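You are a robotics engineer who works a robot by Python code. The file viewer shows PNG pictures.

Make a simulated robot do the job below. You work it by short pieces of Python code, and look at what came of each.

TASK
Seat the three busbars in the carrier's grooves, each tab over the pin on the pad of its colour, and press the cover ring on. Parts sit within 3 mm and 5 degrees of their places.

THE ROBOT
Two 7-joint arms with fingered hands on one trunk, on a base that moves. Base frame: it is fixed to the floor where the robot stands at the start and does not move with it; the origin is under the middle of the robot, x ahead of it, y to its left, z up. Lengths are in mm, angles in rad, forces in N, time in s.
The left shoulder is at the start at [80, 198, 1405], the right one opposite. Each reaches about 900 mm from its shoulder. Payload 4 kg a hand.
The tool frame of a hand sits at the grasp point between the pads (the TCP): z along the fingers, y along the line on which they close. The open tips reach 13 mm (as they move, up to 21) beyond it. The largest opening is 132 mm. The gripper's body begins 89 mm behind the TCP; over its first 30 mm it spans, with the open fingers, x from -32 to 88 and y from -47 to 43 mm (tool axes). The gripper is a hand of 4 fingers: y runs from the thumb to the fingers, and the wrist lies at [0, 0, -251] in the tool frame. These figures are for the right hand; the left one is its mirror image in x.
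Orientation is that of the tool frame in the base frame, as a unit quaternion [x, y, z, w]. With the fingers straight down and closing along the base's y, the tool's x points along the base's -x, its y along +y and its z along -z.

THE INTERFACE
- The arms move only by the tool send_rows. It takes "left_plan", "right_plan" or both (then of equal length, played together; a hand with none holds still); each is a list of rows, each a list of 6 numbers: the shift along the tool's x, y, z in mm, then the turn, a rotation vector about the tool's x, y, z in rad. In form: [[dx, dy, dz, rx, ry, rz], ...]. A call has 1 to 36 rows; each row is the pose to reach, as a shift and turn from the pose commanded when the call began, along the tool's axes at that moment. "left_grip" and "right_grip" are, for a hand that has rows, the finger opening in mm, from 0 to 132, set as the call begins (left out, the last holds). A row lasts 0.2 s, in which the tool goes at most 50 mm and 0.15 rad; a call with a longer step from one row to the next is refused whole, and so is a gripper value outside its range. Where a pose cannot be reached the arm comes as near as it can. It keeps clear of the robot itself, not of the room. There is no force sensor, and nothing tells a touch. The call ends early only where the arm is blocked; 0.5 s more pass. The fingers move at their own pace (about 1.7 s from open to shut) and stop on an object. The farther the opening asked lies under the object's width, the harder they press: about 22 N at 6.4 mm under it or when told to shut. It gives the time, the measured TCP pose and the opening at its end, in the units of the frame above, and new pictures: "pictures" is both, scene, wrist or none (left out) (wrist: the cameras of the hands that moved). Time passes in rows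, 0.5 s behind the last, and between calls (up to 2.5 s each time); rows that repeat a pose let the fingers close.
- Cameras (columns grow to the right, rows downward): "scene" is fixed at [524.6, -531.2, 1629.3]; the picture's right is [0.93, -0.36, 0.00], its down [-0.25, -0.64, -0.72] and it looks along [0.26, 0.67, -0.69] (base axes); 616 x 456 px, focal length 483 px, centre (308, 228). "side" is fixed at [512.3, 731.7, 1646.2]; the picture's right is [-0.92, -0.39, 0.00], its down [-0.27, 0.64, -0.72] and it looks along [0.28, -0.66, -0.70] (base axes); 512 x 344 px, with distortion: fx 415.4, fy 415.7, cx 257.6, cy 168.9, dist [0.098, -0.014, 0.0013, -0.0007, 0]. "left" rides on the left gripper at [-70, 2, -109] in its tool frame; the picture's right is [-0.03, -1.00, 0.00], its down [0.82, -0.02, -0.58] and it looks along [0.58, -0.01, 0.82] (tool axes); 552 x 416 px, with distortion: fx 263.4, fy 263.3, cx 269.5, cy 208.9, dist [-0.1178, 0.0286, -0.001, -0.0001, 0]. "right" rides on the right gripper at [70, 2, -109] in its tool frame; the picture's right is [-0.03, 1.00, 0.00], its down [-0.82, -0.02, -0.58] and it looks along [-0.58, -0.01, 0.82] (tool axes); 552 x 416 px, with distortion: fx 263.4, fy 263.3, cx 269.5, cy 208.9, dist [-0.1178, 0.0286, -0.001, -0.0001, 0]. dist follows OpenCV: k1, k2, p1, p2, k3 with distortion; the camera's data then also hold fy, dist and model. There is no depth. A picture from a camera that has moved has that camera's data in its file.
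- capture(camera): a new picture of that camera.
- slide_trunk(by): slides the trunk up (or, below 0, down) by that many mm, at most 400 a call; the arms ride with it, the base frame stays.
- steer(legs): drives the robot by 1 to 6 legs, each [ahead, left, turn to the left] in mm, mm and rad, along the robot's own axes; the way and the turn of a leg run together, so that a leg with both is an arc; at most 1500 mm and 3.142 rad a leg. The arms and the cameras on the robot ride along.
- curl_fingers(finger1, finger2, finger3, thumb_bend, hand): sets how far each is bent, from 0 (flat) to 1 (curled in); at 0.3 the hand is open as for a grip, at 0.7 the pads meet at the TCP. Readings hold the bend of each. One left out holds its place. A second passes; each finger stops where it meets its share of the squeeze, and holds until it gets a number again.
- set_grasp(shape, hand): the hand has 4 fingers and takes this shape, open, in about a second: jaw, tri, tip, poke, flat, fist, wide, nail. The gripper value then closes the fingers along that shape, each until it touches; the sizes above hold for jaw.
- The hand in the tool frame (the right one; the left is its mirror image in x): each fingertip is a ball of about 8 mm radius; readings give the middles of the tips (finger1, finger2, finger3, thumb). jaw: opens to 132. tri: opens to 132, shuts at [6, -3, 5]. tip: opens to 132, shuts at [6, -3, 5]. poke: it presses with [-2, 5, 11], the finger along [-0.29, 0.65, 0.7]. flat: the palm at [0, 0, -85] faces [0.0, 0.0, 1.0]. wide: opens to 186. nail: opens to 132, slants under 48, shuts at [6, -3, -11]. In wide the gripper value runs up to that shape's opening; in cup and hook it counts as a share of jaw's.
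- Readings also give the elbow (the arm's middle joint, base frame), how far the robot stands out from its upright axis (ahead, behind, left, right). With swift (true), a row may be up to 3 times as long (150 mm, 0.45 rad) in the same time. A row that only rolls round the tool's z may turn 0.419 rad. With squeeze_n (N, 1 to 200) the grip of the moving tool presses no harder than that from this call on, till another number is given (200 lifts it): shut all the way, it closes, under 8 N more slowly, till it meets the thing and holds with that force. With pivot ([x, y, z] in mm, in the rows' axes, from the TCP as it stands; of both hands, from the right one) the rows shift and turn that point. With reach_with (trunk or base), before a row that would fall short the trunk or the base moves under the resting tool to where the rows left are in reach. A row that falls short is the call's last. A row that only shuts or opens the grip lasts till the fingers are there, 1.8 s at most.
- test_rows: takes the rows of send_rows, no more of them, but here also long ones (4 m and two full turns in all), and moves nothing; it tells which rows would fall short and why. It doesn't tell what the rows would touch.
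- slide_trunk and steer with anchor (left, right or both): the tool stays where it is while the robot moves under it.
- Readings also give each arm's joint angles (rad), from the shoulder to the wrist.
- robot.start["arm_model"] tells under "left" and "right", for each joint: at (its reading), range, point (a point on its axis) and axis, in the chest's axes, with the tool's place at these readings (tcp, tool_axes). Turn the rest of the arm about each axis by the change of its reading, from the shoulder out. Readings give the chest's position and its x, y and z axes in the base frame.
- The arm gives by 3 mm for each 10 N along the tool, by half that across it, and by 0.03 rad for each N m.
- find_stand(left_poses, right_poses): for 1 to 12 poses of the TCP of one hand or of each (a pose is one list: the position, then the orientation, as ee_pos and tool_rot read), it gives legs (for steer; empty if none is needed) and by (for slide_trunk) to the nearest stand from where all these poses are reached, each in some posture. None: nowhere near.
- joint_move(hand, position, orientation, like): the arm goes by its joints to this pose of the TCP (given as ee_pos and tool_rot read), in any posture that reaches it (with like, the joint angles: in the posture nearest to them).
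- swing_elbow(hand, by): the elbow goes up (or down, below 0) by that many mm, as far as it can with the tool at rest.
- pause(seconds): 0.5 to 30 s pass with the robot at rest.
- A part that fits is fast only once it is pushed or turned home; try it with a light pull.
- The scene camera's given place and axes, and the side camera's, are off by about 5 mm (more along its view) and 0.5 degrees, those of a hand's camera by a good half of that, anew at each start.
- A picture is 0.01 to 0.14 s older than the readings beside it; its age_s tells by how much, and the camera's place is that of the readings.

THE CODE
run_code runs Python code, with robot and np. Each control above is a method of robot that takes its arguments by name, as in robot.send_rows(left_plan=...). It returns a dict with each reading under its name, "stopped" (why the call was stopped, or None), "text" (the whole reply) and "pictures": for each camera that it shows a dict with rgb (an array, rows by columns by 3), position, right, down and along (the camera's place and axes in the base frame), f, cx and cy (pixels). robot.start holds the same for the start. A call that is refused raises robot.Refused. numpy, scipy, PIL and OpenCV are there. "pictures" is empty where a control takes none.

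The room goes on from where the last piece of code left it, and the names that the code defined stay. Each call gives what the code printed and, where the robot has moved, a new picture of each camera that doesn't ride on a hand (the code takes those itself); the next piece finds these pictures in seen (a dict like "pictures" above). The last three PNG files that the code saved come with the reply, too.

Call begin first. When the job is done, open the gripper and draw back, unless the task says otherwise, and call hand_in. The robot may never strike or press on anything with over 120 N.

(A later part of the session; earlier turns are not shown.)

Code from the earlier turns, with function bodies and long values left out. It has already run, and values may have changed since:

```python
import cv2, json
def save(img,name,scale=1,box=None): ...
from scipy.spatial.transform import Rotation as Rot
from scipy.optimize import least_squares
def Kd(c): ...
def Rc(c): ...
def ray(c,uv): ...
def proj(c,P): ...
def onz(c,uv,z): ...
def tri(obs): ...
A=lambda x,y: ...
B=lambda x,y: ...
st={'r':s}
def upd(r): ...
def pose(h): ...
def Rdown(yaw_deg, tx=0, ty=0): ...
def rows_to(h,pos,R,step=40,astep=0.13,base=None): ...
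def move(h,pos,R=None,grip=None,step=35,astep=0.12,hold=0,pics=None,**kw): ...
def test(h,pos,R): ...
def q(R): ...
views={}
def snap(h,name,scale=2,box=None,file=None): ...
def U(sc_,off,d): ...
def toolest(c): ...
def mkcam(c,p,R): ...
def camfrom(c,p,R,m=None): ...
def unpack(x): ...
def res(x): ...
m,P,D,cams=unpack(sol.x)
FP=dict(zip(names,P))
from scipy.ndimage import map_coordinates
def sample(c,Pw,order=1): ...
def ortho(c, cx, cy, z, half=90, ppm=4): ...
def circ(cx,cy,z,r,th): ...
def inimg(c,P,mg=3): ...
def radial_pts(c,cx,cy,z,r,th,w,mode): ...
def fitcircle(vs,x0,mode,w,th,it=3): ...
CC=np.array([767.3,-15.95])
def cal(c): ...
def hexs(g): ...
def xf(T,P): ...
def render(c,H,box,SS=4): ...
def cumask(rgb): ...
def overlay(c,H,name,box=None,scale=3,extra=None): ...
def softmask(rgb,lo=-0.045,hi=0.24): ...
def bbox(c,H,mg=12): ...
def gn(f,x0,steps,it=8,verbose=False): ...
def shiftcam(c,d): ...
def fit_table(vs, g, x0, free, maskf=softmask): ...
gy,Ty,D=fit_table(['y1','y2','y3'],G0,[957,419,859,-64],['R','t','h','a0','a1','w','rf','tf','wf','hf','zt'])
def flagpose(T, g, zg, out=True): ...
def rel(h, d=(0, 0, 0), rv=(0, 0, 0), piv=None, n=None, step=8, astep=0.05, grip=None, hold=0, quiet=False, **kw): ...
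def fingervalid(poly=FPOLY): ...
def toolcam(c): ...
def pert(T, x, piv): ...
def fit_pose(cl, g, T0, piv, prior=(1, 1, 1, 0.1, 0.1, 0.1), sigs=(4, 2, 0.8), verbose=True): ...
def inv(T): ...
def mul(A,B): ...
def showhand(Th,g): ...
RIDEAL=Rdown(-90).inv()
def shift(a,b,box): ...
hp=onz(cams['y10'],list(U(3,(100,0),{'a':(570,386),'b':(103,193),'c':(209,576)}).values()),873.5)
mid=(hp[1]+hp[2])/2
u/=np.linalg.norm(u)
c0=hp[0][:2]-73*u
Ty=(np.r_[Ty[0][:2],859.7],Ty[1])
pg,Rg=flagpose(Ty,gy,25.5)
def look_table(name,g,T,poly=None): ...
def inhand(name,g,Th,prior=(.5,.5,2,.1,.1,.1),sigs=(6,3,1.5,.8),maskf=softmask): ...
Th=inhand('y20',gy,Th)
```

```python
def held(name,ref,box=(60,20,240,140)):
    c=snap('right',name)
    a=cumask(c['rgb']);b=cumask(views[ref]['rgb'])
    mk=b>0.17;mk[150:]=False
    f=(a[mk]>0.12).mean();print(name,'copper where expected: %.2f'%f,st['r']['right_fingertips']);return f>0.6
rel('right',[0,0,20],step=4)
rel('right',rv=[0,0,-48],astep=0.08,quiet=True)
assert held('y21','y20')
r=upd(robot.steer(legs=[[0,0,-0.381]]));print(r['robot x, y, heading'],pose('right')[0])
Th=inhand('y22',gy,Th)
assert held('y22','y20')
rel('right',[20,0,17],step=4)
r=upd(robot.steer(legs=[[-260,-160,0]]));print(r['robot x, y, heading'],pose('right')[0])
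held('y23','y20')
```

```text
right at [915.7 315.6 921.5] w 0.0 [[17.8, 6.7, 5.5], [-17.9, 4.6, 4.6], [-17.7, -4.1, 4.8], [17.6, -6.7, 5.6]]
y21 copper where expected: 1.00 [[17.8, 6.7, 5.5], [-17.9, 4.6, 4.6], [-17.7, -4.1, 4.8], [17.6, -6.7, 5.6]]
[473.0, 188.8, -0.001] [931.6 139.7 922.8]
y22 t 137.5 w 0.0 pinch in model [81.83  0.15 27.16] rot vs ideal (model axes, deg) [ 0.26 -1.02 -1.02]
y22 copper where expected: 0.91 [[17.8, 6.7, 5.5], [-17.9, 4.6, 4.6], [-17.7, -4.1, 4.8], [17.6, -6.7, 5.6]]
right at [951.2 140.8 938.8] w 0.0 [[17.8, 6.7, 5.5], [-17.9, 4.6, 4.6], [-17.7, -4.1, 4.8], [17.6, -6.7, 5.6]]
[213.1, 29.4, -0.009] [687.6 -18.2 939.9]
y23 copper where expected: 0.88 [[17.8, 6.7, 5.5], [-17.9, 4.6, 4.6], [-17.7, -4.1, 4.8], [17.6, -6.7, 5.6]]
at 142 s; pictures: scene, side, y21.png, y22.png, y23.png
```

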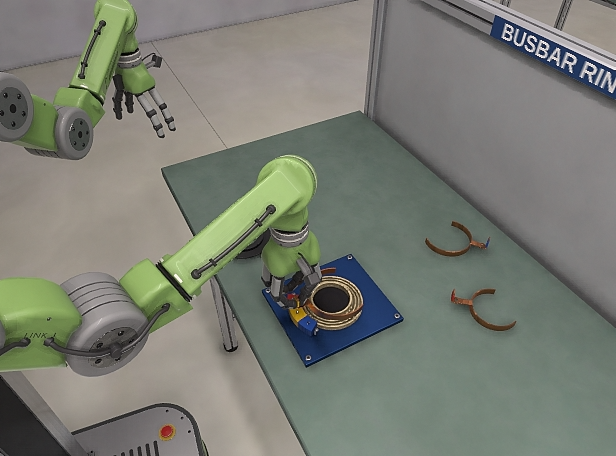

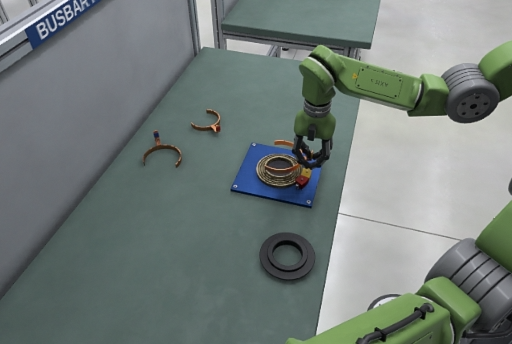

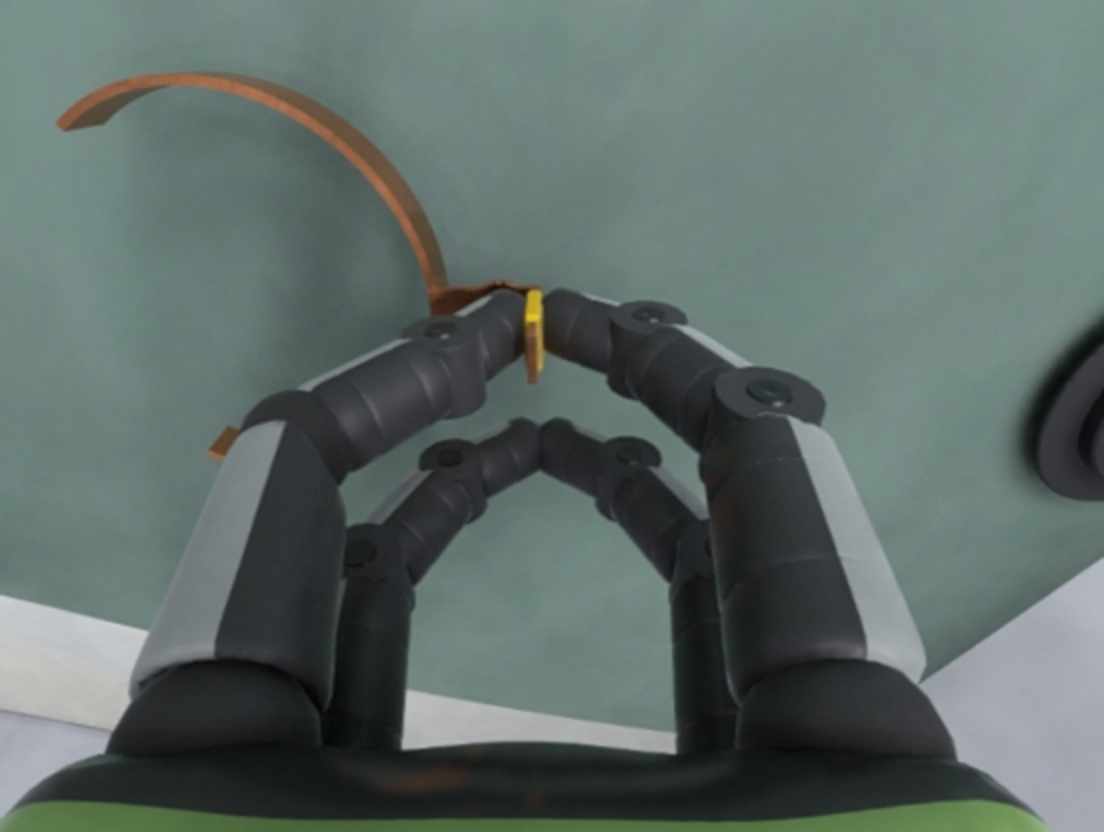

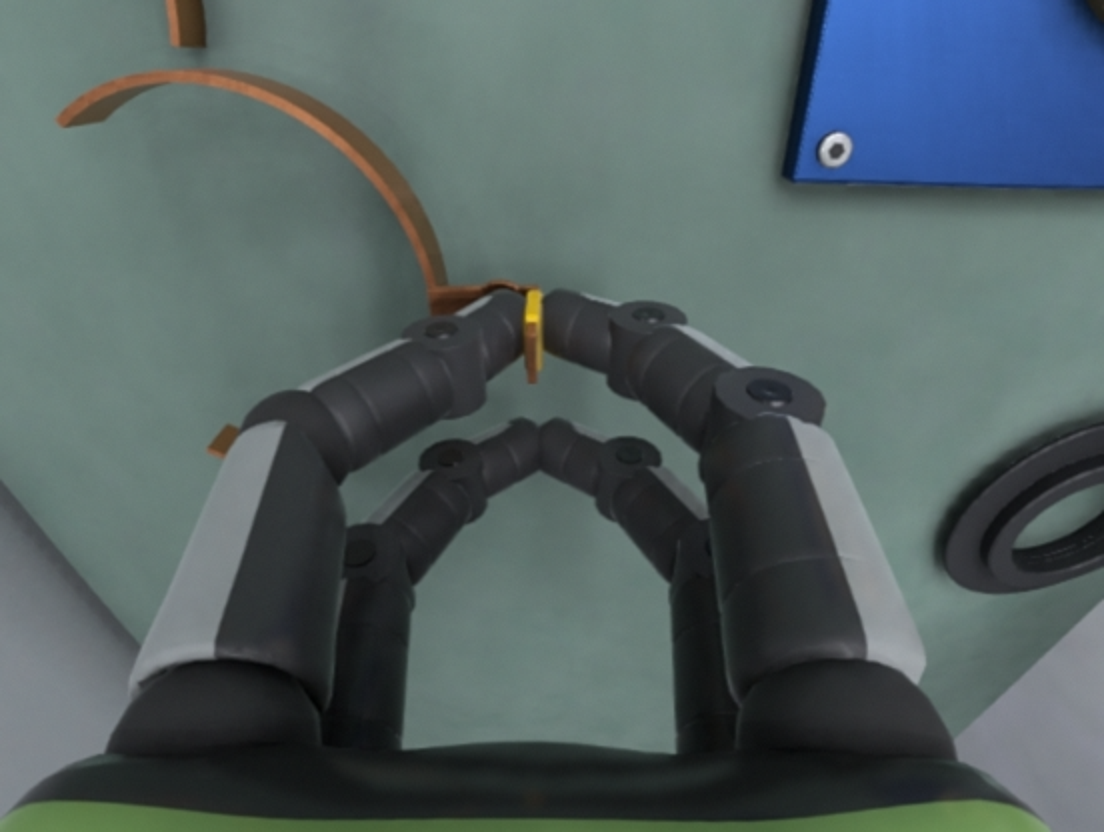

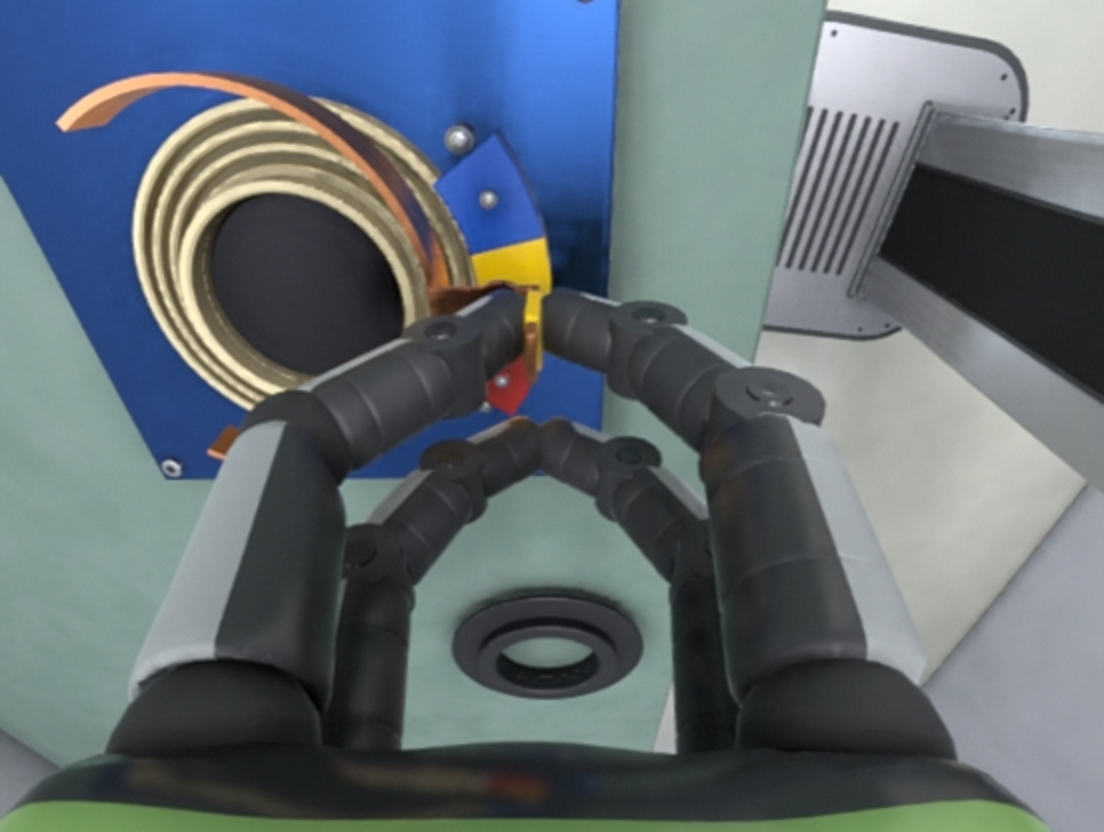

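```python
from scipy.ndimage import gaussian_filter1d as gf
YAW={'y':186.4,'b':211.4,'r':161.4}
def pol(r,a,z): a=np.radians(a);return np.array([CC[0]+r*np.cos(a),CC[1]+r*np.sin(a),z])
def carrier_feats():
    F=[]  # point, search direction, mode
    for r,z,w in ((59.27,879.9,'ridge'),(52.97,879.9,'ridge'),(47.05,880.0,'ridge'),(37.84,889.0,'ridge'),(61.1,879.65,'outer')):
        for a in np.arange(0,360,4.):
            if r>55 and 140<a<232: continue
            F.append((pol(r,a,z),np.array([np.cos(np.radians(a)),np.sin(np.radians(a)),0]),w))
    for a_,b_,sg in (('BYi','BYo',1),('YRi','YRo',1)):
        A_,B_=FP[a_],FP[b_];d=(B_-A_)/np.linalg.norm(B_-A_);nn=np.array([-d[1],d[0],0])
        for t in np.linspace(.1,.9,12): F.append((A_+t*(B_-A_),nn,'col'))
    for a in np.arange(176,198,2.): F.append((pol(83.9,a,886.6),np.array([np.cos(np.radians(a)),np.sin(np.radians(a)),0]),'yel'))
    for a_,b_ in (('K1','K2'),('K2','K3'),('K3','K4'),('K4','K1')):
        A_,B_=FP[a_],FP[b_];d=(B_-A_)/np.linalg.norm(B_-A_);nn=np.array([-d[1],d[0],0])
        for t in np.linspace(.03,.97,20): F.append((A_+t*(B_-A_),nn,'plate'))
    return F
CF=carrier_feats()
def locate(c,valid=None,verbose=True,skip=()):
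    # c: calibrated camera guess; returns the camera refined on the carrier
    c0=c;x=np.zeros(6);p0,R0=c0['tool']
    def cam(x): return camfrom(c0,p0+x[:3],Rot.from_rotvec(np.radians(x[3:]))*R0)
    if valid is None: valid=np.ones(c['rgb'].shape[:2],bool)
    for w in (2.8,2.2,1.6):
        cc=cam(x);ds=np.arange(-w-1,w+1.01,0.1);M=[]
        for Pw,nn,mode in CF:
            if mode in skip: continue
            if mode=='plate' and (cc['position']-Pw)@nn>-5: continue
            if mode=='outer' and (cc['position']-Pw)@nn>0: continue
            L=Pw+ds[:,None]*nn
            if not inimg(cc,L[[0,-1]]).all(): continue
            uv=proj(cc,L);iu=np.round(uv).astype(int)
            if not valid[iu[:,1],iu[:,0]].all(): continue
            if mode=='ridge' and Pw[2]<885:   # hidden behind the hub?
                v=cc['position']-Pw;Q=Pw+v*(889.5-Pw[2])/v[2]
                if np.linalg.norm(Q[:2]-CC)<42.5: continue
            v=sample(cc,L)
            if mode=='ridge': f=gf(v[:,0]+v[:,1],4,mode='nearest')
            elif mode=='outer': f=-gf(v[:,0]-v[:,2],4,order=1,mode='nearest')
            elif mode=='col': f=np.abs(gf(v[:,1],4,order=1,mode='nearest'))
            elif mode=='yel': f=-gf(v[:,1]+v[:,0],4,order=1,mode='nearest')
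            elif mode=='plate': f=gf(v[:,0],4,order=1,mode='nearest')
            f=f[10:-10];i=np.argmax(f)
            if not 0<i<len(f)-1: continue
            tg=np.array([-nn[1],nn[0],0]);e=proj(cc,[Pw+tg*.5])[0]-proj(cc,[Pw-tg*.5])[0];e/=np.linalg.norm(e)
            M.append(np.r_[Pw,uv[10+i],-e[1],e[0],1.0 if mode!='plate' else .6])
        M=np.array(M)
        def rs(x): return np.r_[((proj(cam(x),M[:,:3])-M[:,3:5])*M[:,5:7]).sum(1)*M[:,7]/0.8,x[:3]/0.8,x[3:]/0.15]
        so=least_squares(rs,x,loss='soft_l1',f_scale=0.7);x=so.x
    if verbose: print('locate: shift',x[:3],'turn',x[3:],'n',len(M),'med px %.2f'%np.median(np.abs(so.fun[:-6])*.8))
    return cam(x)
for n in ('c3','c7','c10','c9'): locate(cams[n])
def seat(k,z=873.2): return (np.r_[CC,z],Rot.from_euler('z',YAW[k],degrees=True))
def report(Tw,k,g):
    S=seat(k);E=mul(inv(S),Tw)
    pts={'hole':[73,0,13.3],'root':[g['R'],0,0]}
    for a in (-119,-60,60,119): pts[a]=[g['R']*np.cos(np.radians(a)),g['R']*np.sin(np.radians(a)),0]
    print('centre off (tab axes)',E[0],'turn deg',np.degrees(E[1].as_rotvec()))
    print('  hole',(xf(E,pts['hole'])-pts['hole']).round(1),' radial err / bottom z:',{a:(round(float(np.linalg.norm(xf(E,p)[:2])-g['R']),1),round(float(xf(Tw,p)[2]),1)) for a,p in pts.items() if a!='hole'})
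def busvalid(c,Hs,grow=5):
    V=fingervalid()
    for H in Hs: V&=~(cv2.dilate((render(c,H,(0,0,552,416),2)>.1).astype(np.uint8),np.ones((grow,grow)))>0)
    return V
def rings(): return [(circ(*CC,z,r,np.radians(np.arange(0,360,3.))),(255,0,255)) for r,z in((59.27,879.9),(52.97,879.9),(47.05,880),(37.84,889))]+[(np.array([FP[k] for k in FP]),(255,0,0))]
c=cal(views['y23'])
c=locate(c,busvalid(c,[xf(mul(c['tool'],Th),hexs(gy))]))
Tw=mul(c['tool'],Th);report(Tw,'y',gy)
overlay(c,xf(Tw,hexs(gy)),'a.png',(0,0,330,260),4,extra=rings());
```

```text
locate: shift [-0.25  0.03 -0.27] turn [ 0.08  0.06 -0.06] n 456 med px 0.17
locate: shift [ 0.1   0.09 -0.8 ] turn [-0.3  -0.06 -0.05] n 458 med px 0.15
locate: shift [-0.01 -0.06 -0.01] turn [ 0.03 -0.   -0.09] n 490 med px 0.14
locate: shift [-0.19  0.4  -0.16] turn [0.03 0.03 0.02] n 389 med px 0.18
locate: shift [-0.14  0.43 -0.1 ] turn [0.05 0.   0.  ] n 227 med px 0.18
centre off (tab axes) [-2.36 11.53 34.25] turn deg [ 0.27 -0.99 -0.59]
  hole [-2.6 10.7 35.5]  radial err / bottom z: {'root': (-1.3, 908.4), -119: (-8.2, 906.7), -60: (-11.1, 907.7), 60: (9.2, 908.2), 119: (11.4, 907.2)}
at 142 s; pictures: a.png
```

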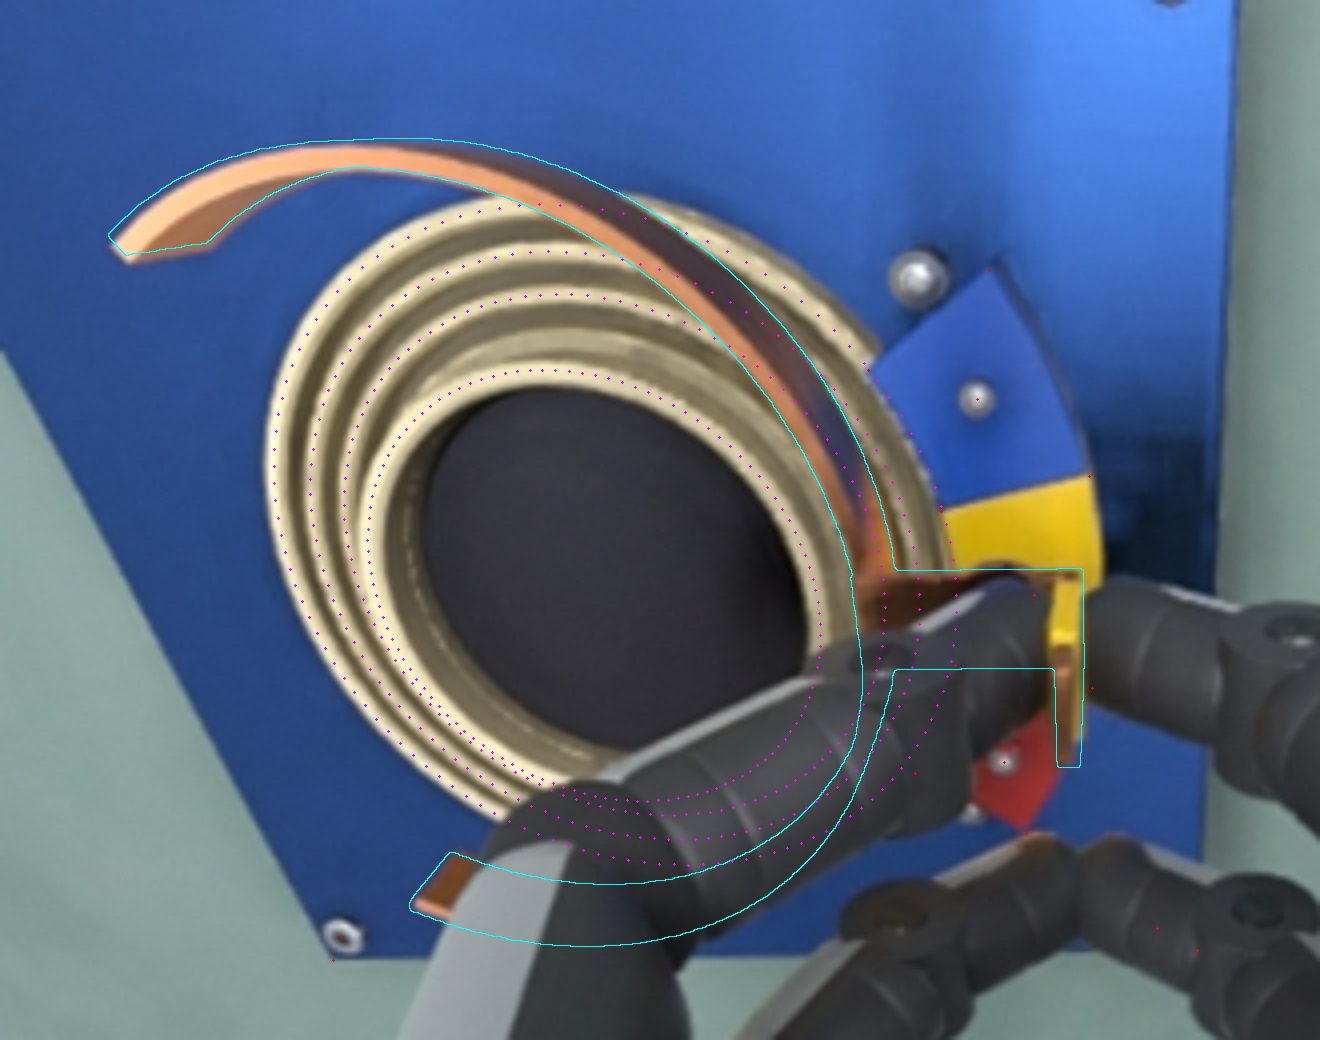

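```python
def redmask(rgb):
    f=rgb.astype(np.float32); v=(f[...,0]-f[...,1])/(f.sum(-1)+20)
    v=cv2.GaussianBlur(v,(0,0),0.5)
    # local background level: blue plate is far below tan, so set the threshold half way
    bg=cv2.GaussianBlur(cv2.erode(v,np.ones((5,5))),(0,0),1.5); bg=np.clip(bg,-0.2,0.03)
    fg=0.15
    return np.clip(((v-bg)/(fg-bg)-0.15)/0.7,0,1)*(cv2.dilate(v,np.ones((5,5)))>0.085)
def outerface(c,T,g):
    an=np.radians(np.linspace(g['a0'],g['a1'],81));r=g['R']+g['t']/2;H=[]
    cm=xf(inv(T),c['position'])
    for u,v in zip(an[:-1],an[1:]):
        nn=np.array([np.cos(u),np.sin(u)])
        if (cm[:2]-r*nn)@nn>0: H.append([[rr*np.cos(a),rr*np.sin(a),z] for a in(u,v) for rr in(r,r+.01) for z in(0,g['h'])])
    return xf(T,np.array(H))
def mask_of(c,H,grow=5): return cv2.dilate((render(c,H,(0,0,552,416),2)>.1).astype(np.uint8),np.ones((grow,grow)))>0
def measure(name,k,g,Th,others=(),refit=True,box=(0,0,330,260),new=True,zp=26):
    c0=snap('right',name) if new else views[name]
    c=cal(c0); oth=[xf(T_,hexs(g_)) for T_,g_ in others]
    c=locate(c,busvalid(c,[xf(mul(c['tool'],Th),hexs(g))]+oth));cams[name]=c
    if refit:
        ct=toolcam(c0);V=fingervalid()&~mask_of(ct,outerface(ct,Th,g),5)
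        V[:,215:320]=False
        for H in oth: V&=~mask_of(c,H,5)
        Th=fit_pose([(ct,redmask(c0['rgb']),V)],g,Th,[g['rf'],0,zp],prior=(8,8,8,1,.3,.3),sigs=(2.5,1.5,.8),verbose=True);showhand(Th,g)
    Tw=mul(c['tool'],Th);report(Tw,k,g)
    overlay(c,xf(Tw,hexs(g)),name+'.png',box,4,extra=rings())
    return Th,Tw
def correct(Tw,k,z,tilt=0.0,step=3):
    # bring the busbar to its seat pose with its bottom at z
    S=seat(k,z); S=pert(S,np.array([0,0,0,0,tilt,0.]),np.array([56,0,0.]))
    rv=np.degrees((S[1]*Tw[1].inv()).as_rotvec())
    rel('right',S[0]-Tw[0],rv,piv=Tw[0],step=step,astep=0.03,quiet=True)
Th,Tw=measure('y23','y',gy,Th,new=False)
correct(Tw,'y',893)
Th,Tw=measure('y24','y',gy,Th)
```

```text
locate: shift [-0.14  0.43 -0.1 ] turn [0.05 0.   0.  ] n 227 med px 0.18
fit [-0.12  0.    0.02  2.5  -2.89  0.9 ] cost 104.5
pinch in model [82.    0.2  27.14] rot vs ideal (model axes, deg) [ 2.72 -3.93 -0.1 ]
centre off (tab axes) [-0.99 11.48 30.18] turn deg [ 2.75 -3.9   0.33]
  hole [-2.1 11.1 35.1]  radial err / bottom z: {'root': (0.1, 907.2), -119: (-9.3, 899.2), -60: (-10.1, 903.0), 60: (9.7, 907.6), 119: (10.7, 903.9)}
locate: shift [ 0.08 -0.62 -0.53] turn [ 0.13 -0.02  0.11] n 214 med px 0.22
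fit [-0.02  0.07 -0.02 -0.19  0.76 -0.18] cost 94.4
pinch in model [82.01  0.12 27.15] rot vs ideal (model axes, deg) [ 2.54 -3.16 -0.27]
centre off (tab axes) [-1.35 -0.1  19.21] turn deg [-0.06  0.56 -0.25]
  hole [-1.2 -0.4 18.5]  radial err / bottom z: {'root': (-1.4, 891.9), -119: (0.8, 892.7), -60: (-0.6, 892.2), 60: (-0.8, 892.1), 119: (0.6, 892.6)}
at 144 s; pictures: scene, side, y23.png, y24.png
```

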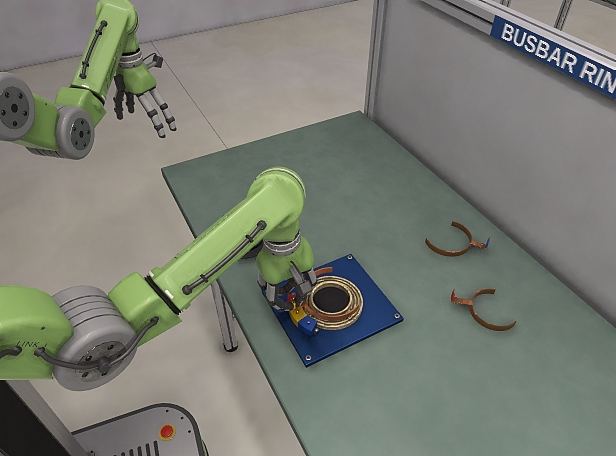

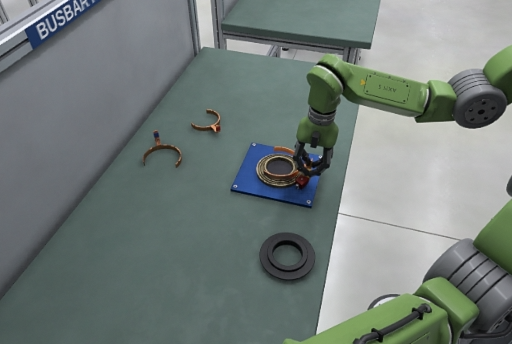

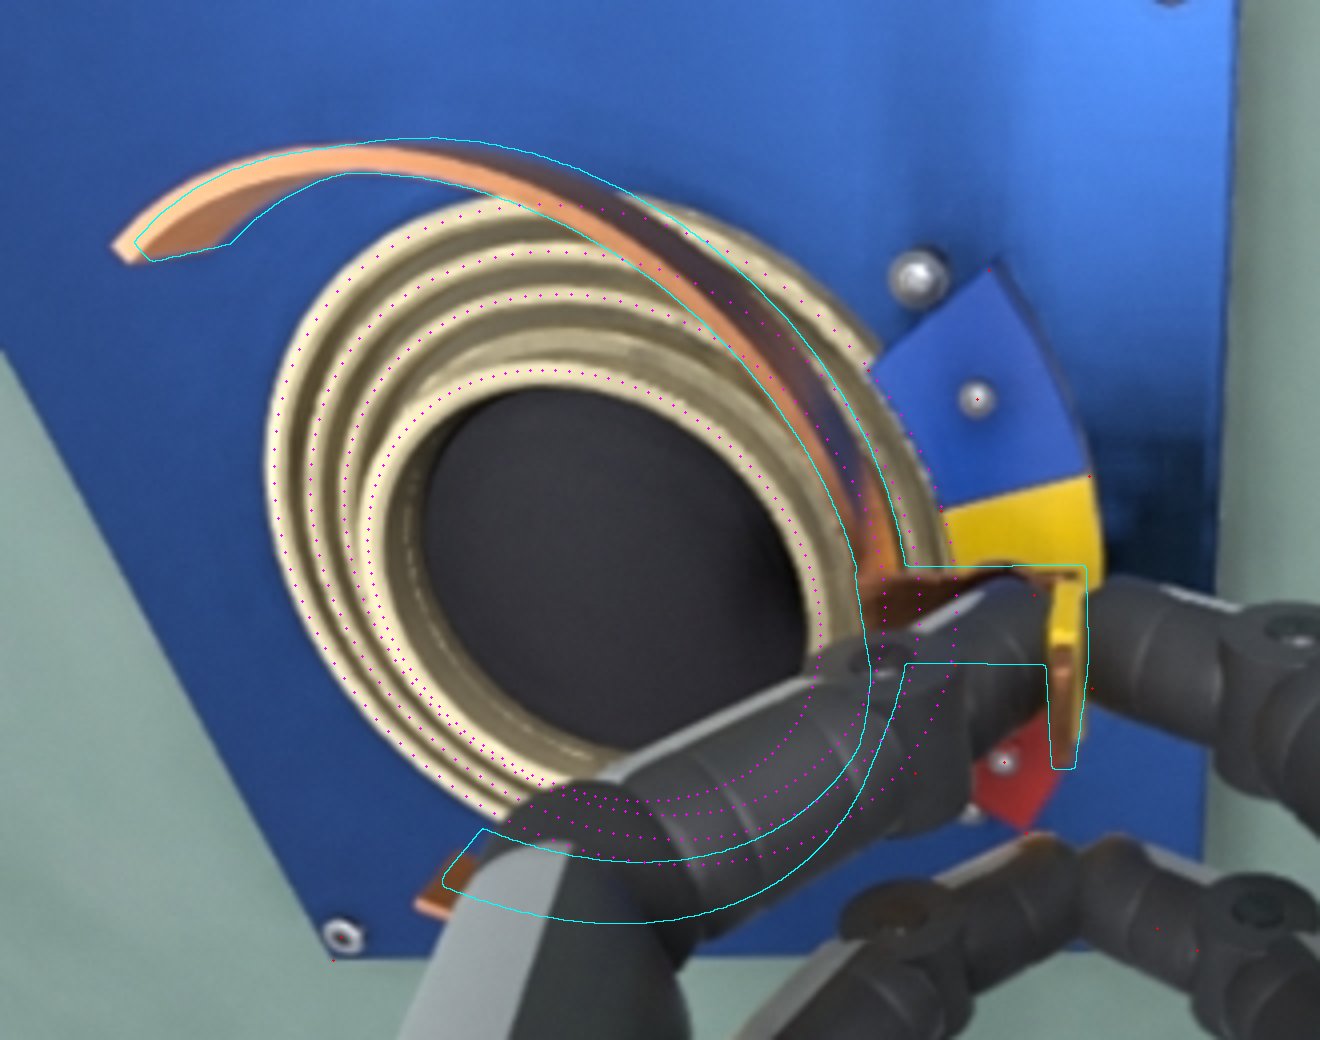

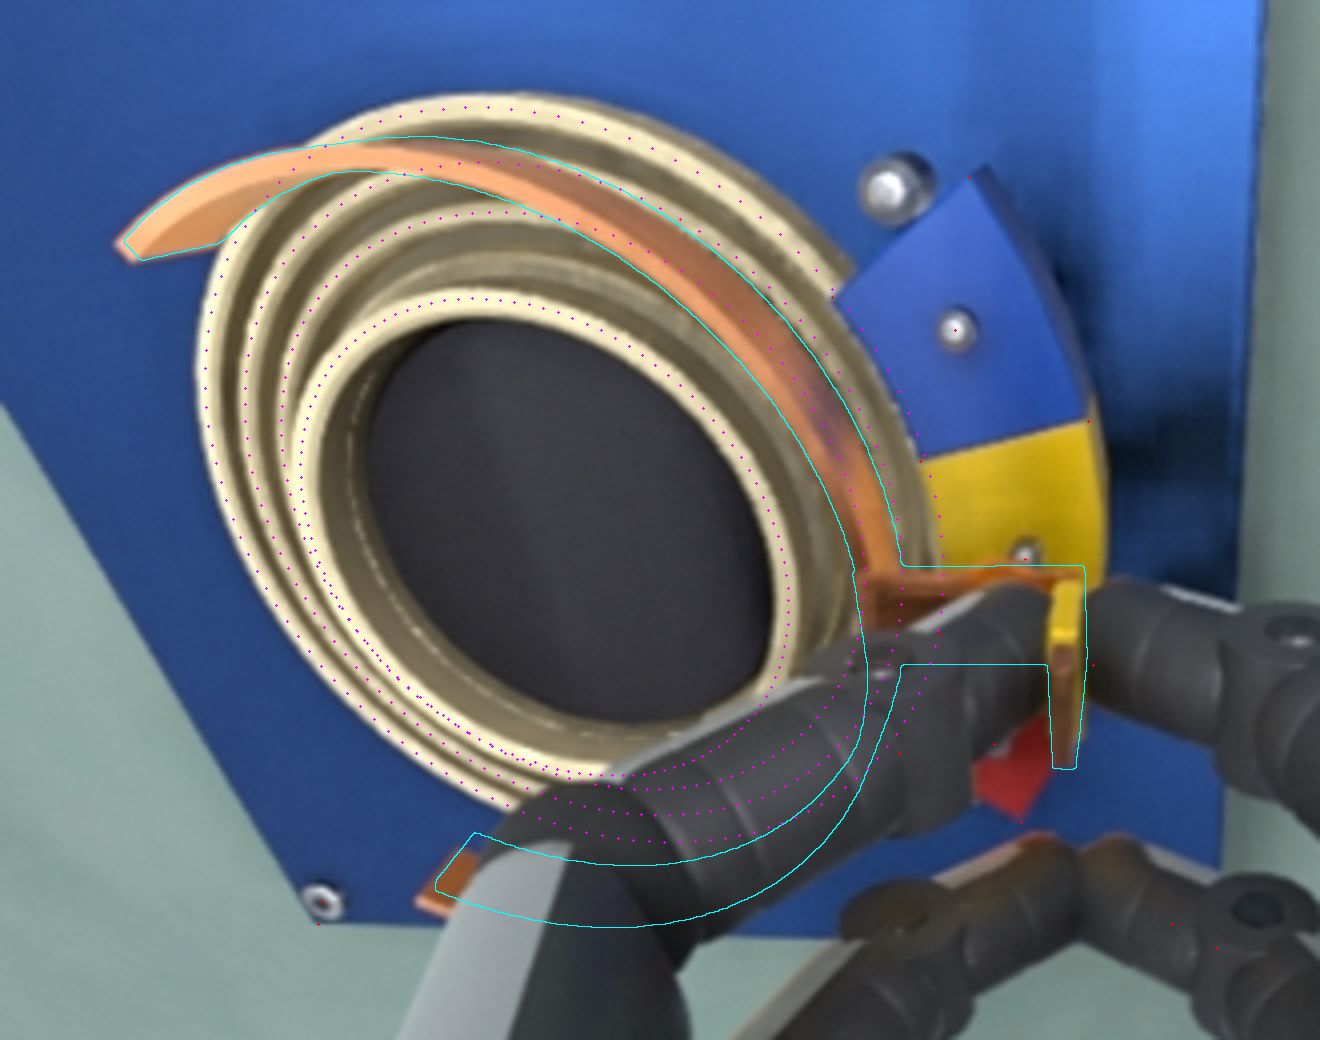

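```python
def bus_edges(g,cm):
    # visible edge samples in the model frame: point, tangent, weight
    E=[];R,t,h=g['R'],g['t'],g['h']
    for a in np.arange(g['a0']+1.5,g['a1']-1,2.):
        u=np.array([np.cos(np.radians(a)),np.sin(np.radians(a)),0]);tg=np.array([-u[1],u[0],0])
        if abs(a)<9: continue
        so=(cm-(R+t/2)*u)@u; si=-(cm-(R-t/2)*u)@u
        E.append(((R-t/2)*u+[0,0,h],tg,1 if si<0 else .3))
        E.append(((R+t/2)*u+[0,0,h],tg,1 if so<0 else .3))
        if so>15: E.append(((R+t/2)*u,tg,.5))
        if si>15: E.append(((R-t/2)*u,tg,1))
    for a,sg in ((g['a0'],-1),(g['a1'],1)):
        u=np.array([np.cos(np.radians(a)),np.sin(np.radians(a)),0]);tg=sg*np.array([-u[1],u[0],0])
        fe=(cm-R*u)@tg>0; fi=-(cm-(R-t/2)*u)@u>0; fo=(cm-(R+t/2)*u)@u>0
        for z in np.linspace(1.5,h-1.5,7):
            if fe!=fi: E.append(((R-t/2)*u+[0,0,z],np.array([0,0,1.]),1.5))
            if fe!=fo: E.append(((R+t/2)*u+[0,0,z],np.array([0,0,1.]),1.5))
        E.append((R*u+[0,0,0 if fe else h],u,2))
    return E
def edge_meas(c,T,g,valid,w):
    cm=xf(inv(T),c['position']);E=bus_edges(g,cm)
    Pm=np.array([e[0] for e in E]);tg=np.array([e[1] for e in E]);wt=np.array([e[2] for e in E])
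    ok=inimg(c,xf(T,Pm),6);Pm,tg,wt=Pm[ok],tg[ok],wt[ok]
    uv=proj(c,xf(T,Pm));e=proj(c,xf(T,Pm+tg*.2))-uv;e/=np.linalg.norm(e,axis=1,keepdims=True);nn=np.c_[-e[:,1],e[:,0]]
    ds=np.arange(-w-1,w+1.01,.1);L=uv[:,None]+ds[None,:,None]*nn[:,None]
    im=c['rgb'].astype(float)
    v=np.stack([map_coordinates(im[...,i],[L[...,1],L[...,0]],order=3,mode='nearest') for i in range(3)],-1)
    d=gf(v,5,axis=1,order=1,mode='nearest')
    f=np.sqrt((d.mean(-1)*.6)**2+(d[...,0]-d[...,1])**2*4+(d[...,1]-d[...,2])**2)[:,10:-10]
    i=f.argmax(1);iu=np.round(uv).astype(int)
    ok=(i>0)&(i<f.shape[1]-1)&valid[iu[:,1],iu[:,0]]&(f.max(1)>.5)
    return Pm[ok],(uv+nn*ds[10+i][:,None])[ok],nn[ok],wt[ok]
def fit_edges(cl,g,T0,piv,sd=(.3,.4,.5,2,2,2),ws=(2.5,1.8,1.3,1.3),verbose=True):
    x=np.zeros(6);piv=np.array(piv,float)
    for w in ws:
        Ms=[edge_meas(c,pert(T0,x,piv),g,V,w) for c,V in cl]
        def rs(x):
            T=pert(T0,x,piv)
            return np.concatenate([((proj(c,xf(T,M[0]))-M[1])*M[2]).sum(1)*M[3]/0.8 for (c,V),M in zip(cl,Ms)]+[x/np.array(sd)])
        so=least_squares(rs,x,loss='soft_l1',f_scale=.7);x=so.x
    if verbose: print('edge fit',x.round(2),'n',[len(M[0]) for M in Ms],'med',np.median(np.abs(so.fun[:-6])).round(2))
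    return pert(T0,x,piv)
ct=toolcam(views['y22'])
Th22=fit_pose([(ct,softmask(ct['rgb']),fingervalid())],gy,pert(Th,np.array([0,0,0,-2.3,2.2,-.7]),np.array([82,0,26.])),[82,0,26],prior=(8,8,8,.1,.1,.1));showhand(Th22,gy)
Th=Th22
for n in ('y20','y21','y22','y23','y24'):
    ct=toolcam(views[n]);Th=fit_edges([(ct,fingervalid())],gy,Th22,[82,0,26]);showhand(Th,gy)
def measure(name,k,g,Th,others=(),refit=True,box=(0,0,330,260),new=True,zp=26,**kw):
    c0=snap('right',name) if new else views[name]
    c=cal(c0); oth=[xf(T_,hexs(g_)) for T_,g_ in others]
    c=locate(c,busvalid(c,[xf(mul(c['tool'],Th),hexs(g))]+oth));cams[name]=c
    if refit:
        Th=fit_edges([(toolcam(c0),fingervalid())],g,Th,[g['rf'],0,zp],**kw);showhand(Th,g)
    Tw=mul(c['tool'],Th);report(Tw,k,g)
    overlay(c,xf(Tw,hexs(g)),name+'.png',box,4,extra=rings())
    return Th,Tw
Th,Tw=measure('y24','y',gy,Th,new=False)
```

```text
fit [ 0.08 -0.03 -0.02 -0.1  -0.08 -0.05] cost 238.0
pinch in model [81.89  0.11 27.18] rot vs ideal (model axes, deg) [ 0.16 -1.03 -1.03]
edge fit [ 0.15  0.3  -0.18  0.05  0.13  0.66] n [163] med 0.08
pinch in model [81.73 -0.19 27.36] rot vs ideal (model axes, deg) [ 0.2  -0.9  -0.37]
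edge fit [ 0.15  0.3  -0.32 -0.   -0.01  0.6 ] n [163] med 0.11
pinch in model [81.74 -0.19 27.5 ] rot vs ideal (model axes, deg) [ 0.15 -1.04 -0.43]
edge fit [ 0.08  0.35 -0.38  0.26 -0.15  0.32] n [163] med 0.07
pinch in model [81.81 -0.24 27.56] rot vs ideal (model axes, deg) [ 0.41 -1.18 -0.7 ]
edge fit [ 0.28  0.66 -0.11 -0.35  0.02  0.81] n [158] med 0.12
pinch in model [81.6  -0.56 27.28] rot vs ideal (model axes, deg) [-0.2  -1.01 -0.23]
edge fit [ 0.22  0.66 -0.13 -0.42 -0.19  0.71] n [158] med 0.12
pinch in model [81.67 -0.56 27.31] rot vs ideal (model axes, deg) [-0.28 -1.21 -0.32]
locate: shift [ 0.04 -0.64 -0.47] turn [ 0.11 -0.02  0.11] n 214 med px 0.23
edge fit [ 0.01  0.11 -0.03 -0.02  0.04  0.07] n [157] med 0.12
pinch in model [81.65 -0.67 27.34] rot vs ideal (model axes, deg) [-0.3  -1.17 -0.25]
centre off (tab axes) [-1.82 -0.65 21.93] turn deg [-2.87  2.54 -0.18]
  hole [-1.3 -0.3 18.7]  radial err / bottom z: {'root': (-1.9, 892.7), -119: (1.4, 898.8), -60: (-0.3, 896.3), 60: (-1.6, 891.5), 119: (0.3, 893.9)}
at 144 s; pictures: y24.png
```

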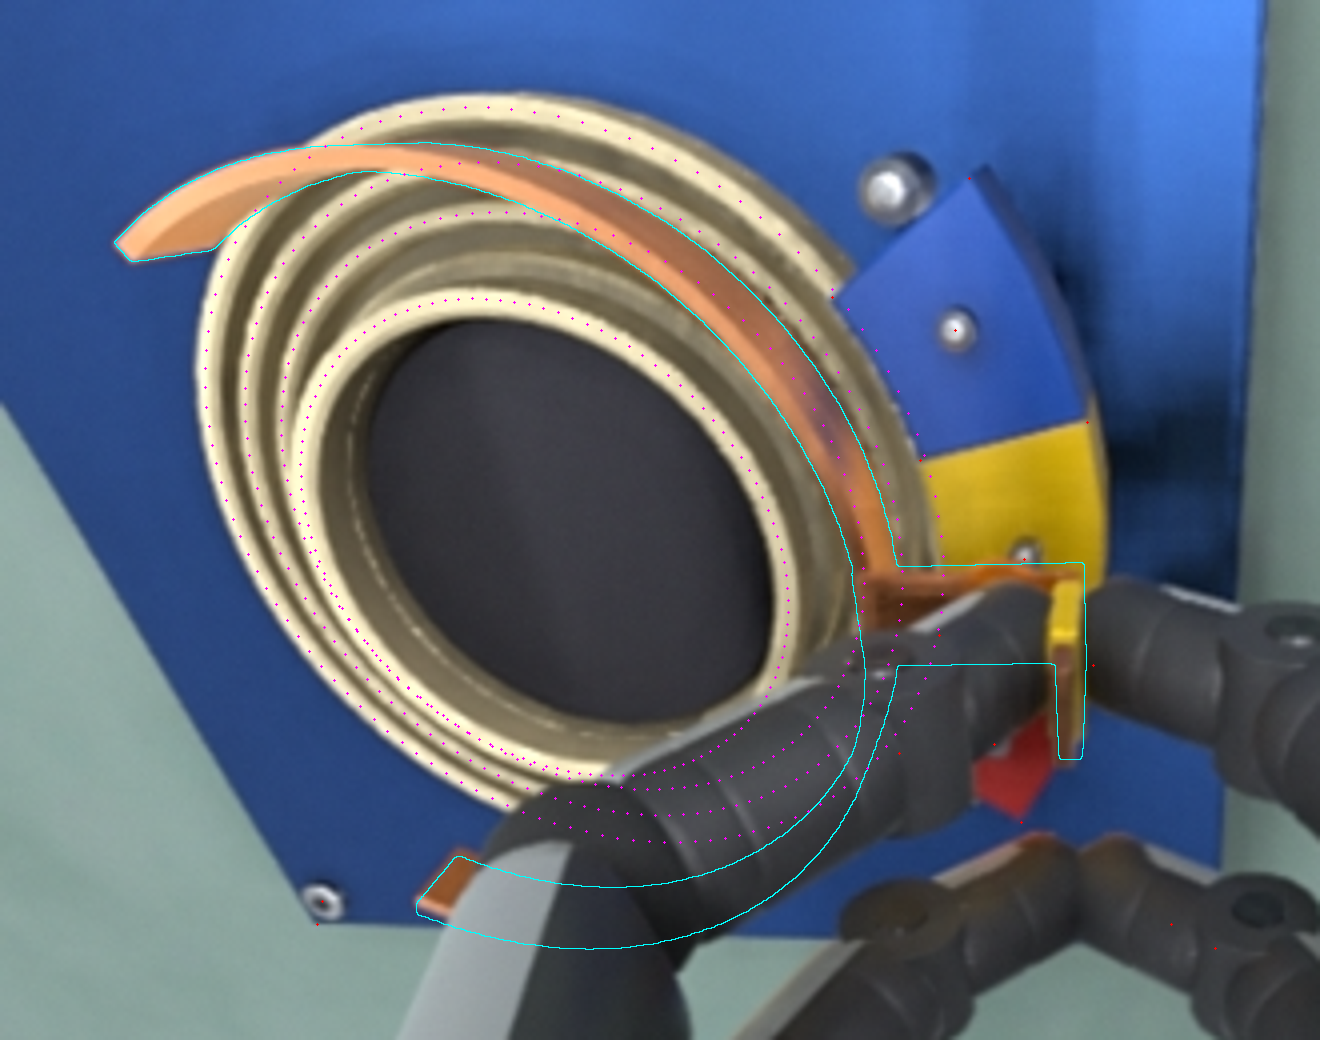

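```python
correct(Tw,'y',888)
Th,Tw=measure('y25','y',gy,Th)
correct(Tw,'y',882.5)
Th,Tw=measure('y26','y',gy,Th)
```

```text
locate: shift [ 0.3   0.23 -0.11] turn [ 0.05 -0.04  0.04] n 213 med px 0.20
edge fit [-0.08 -0.08  0.01  0.05 -0.1   0.02] n [162] med 0.12
pinch in model [81.74 -0.59 27.33] rot vs ideal (model axes, deg) [-0.25 -1.27 -0.23]
centre off (tab axes) [-1.32 -0.62 15.12] turn deg [-0.28  0.1  -0.04]
  hole [-1.3 -0.6 15. ]  radial err / bottom z: {'root': (-1.3, 888.2), -119: (1.2, 888.6), -60: (-0.1, 888.5), 60: (-1.2, 888.0), 119: (0.1, 888.1)}
locate: shift [-0.12 -0.24 -0.55] turn [ 0.06  0.05 -0.02] n 198 med px 0.21
edge fit [ 0.03  0.12  0.19  0.49 -0.43  0.15] n [148] med 0.11
pinch in model [81.72 -0.7  27.14] rot vs ideal (model axes, deg) [ 0.24 -1.7  -0.07]
centre off (tab axes) [0.84 0.98 9.26] turn deg [ 0.61 -0.72  0.02]
  hole [ 0.7  0.9 10.2]  radial err / bottom z: {'root': (0.8, 883.2), -119: (-1.3, 881.6), -60: (-0.4, 882.3), 60: (1.3, 883.3), 119: (0.5, 882.6)}
at 145 s; pictures: scene, side, y25.png, y26.png
```

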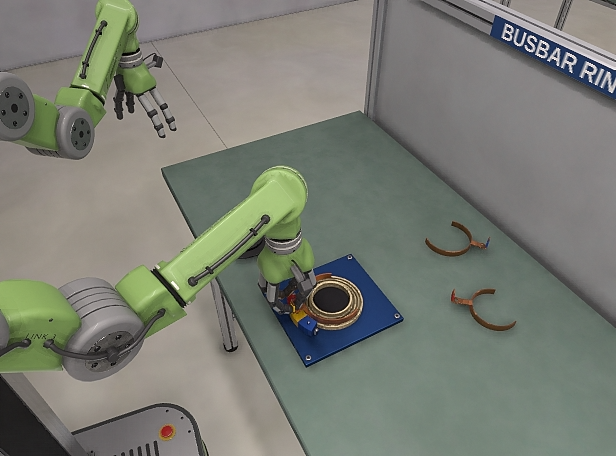

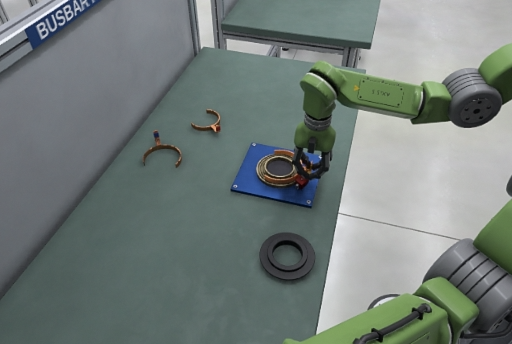

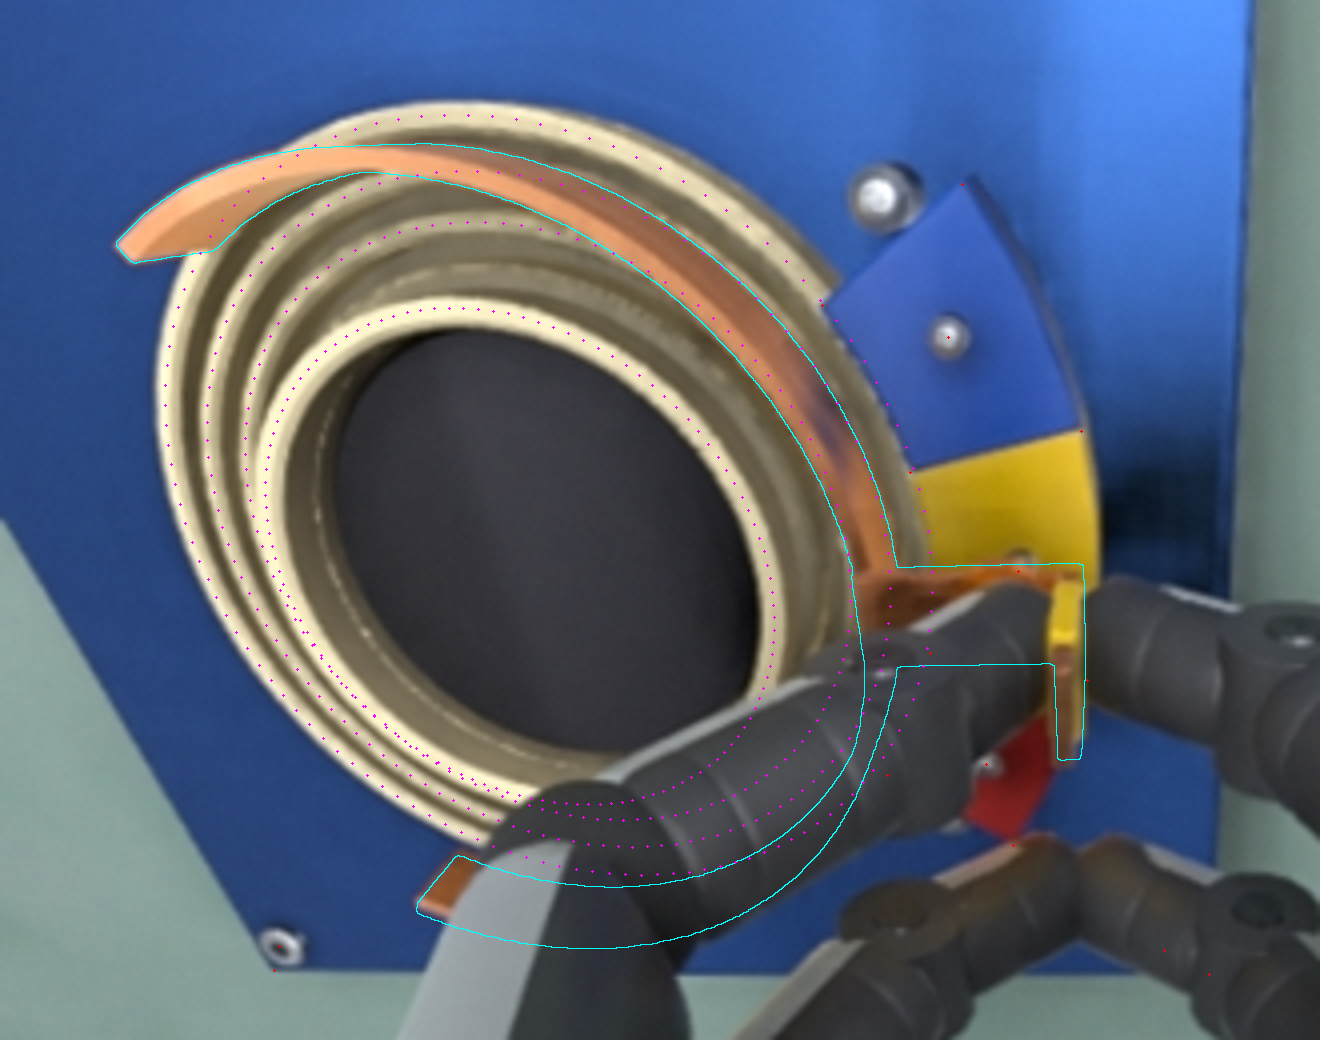

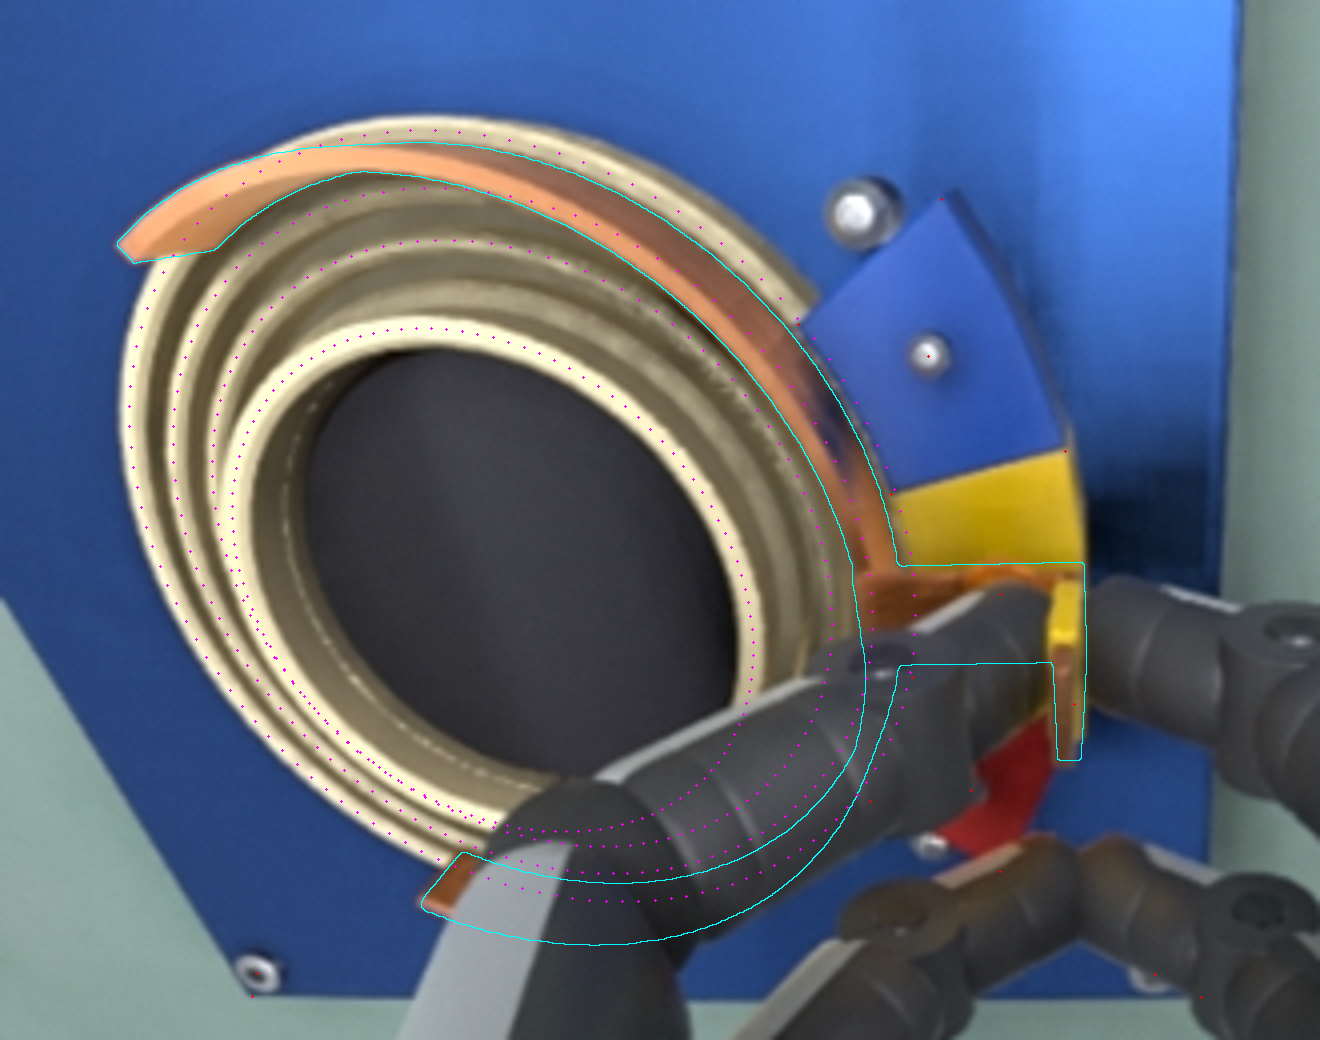

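```python
def correct(Tw,k,z,gain=1.0,rot=(1,1,1),step=3,hold=2):
    S=seat(k,z)
    rv=np.degrees((S[1]*Tw[1].inv()).as_rotvec())*np.array(rot)*gain
    d=S[0]-Tw[0];d[:2]*=gain
    rel('right',d,rv,piv=Tw[0],step=step,astep=0.03,quiet=True,hold=hold)
upd(robot.pause(seconds=1))
Th,Tw=measure('y27','y',gy,Th,refit=False)
for i in range(4):
    E=mul(inv(seat('y')),Tw)
    if np.linalg.norm(E[0][:2])<0.4: break
    correct(Tw,'y',882.3,gain=0.7,rot=(0,0,1))
    Th,Tw=measure('y28','y',gy,Th,refit=False)
```

```text
locate: shift [-0.12 -0.23 -0.58] turn [ 0.03  0.03 -0.01] n 199 med px 0.22
centre off (tab axes) [0.89 0.96 9.41] turn deg [ 0.63 -0.68  0.05]
  hole [ 0.7  0.9 10.3]  radial err / bottom z: {'root': (0.9, 883.3), -119: (-1.3, 881.8), -60: (-0.4, 882.4), 60: (1.3, 883.5), 119: (0.4, 882.8)}
locate: shift [-0.16  0.41  0.13] turn [0.15 0.   0.02] n 199 med px 0.21
centre off (tab axes) [-0.36  0.06  8.53] turn deg [ 0.65 -0.72  0.05]
  hole [-0.5 -0.   9.4]  radial err / bottom z: {'root': (-0.4, 882.4), -119: (0.1, 880.8), -60: (-0.2, 881.5), 60: (-0.1, 882.6), 119: (0.2, 881.9)}
at 147 s; pictures: scene, side, y27.png, y28.png
```

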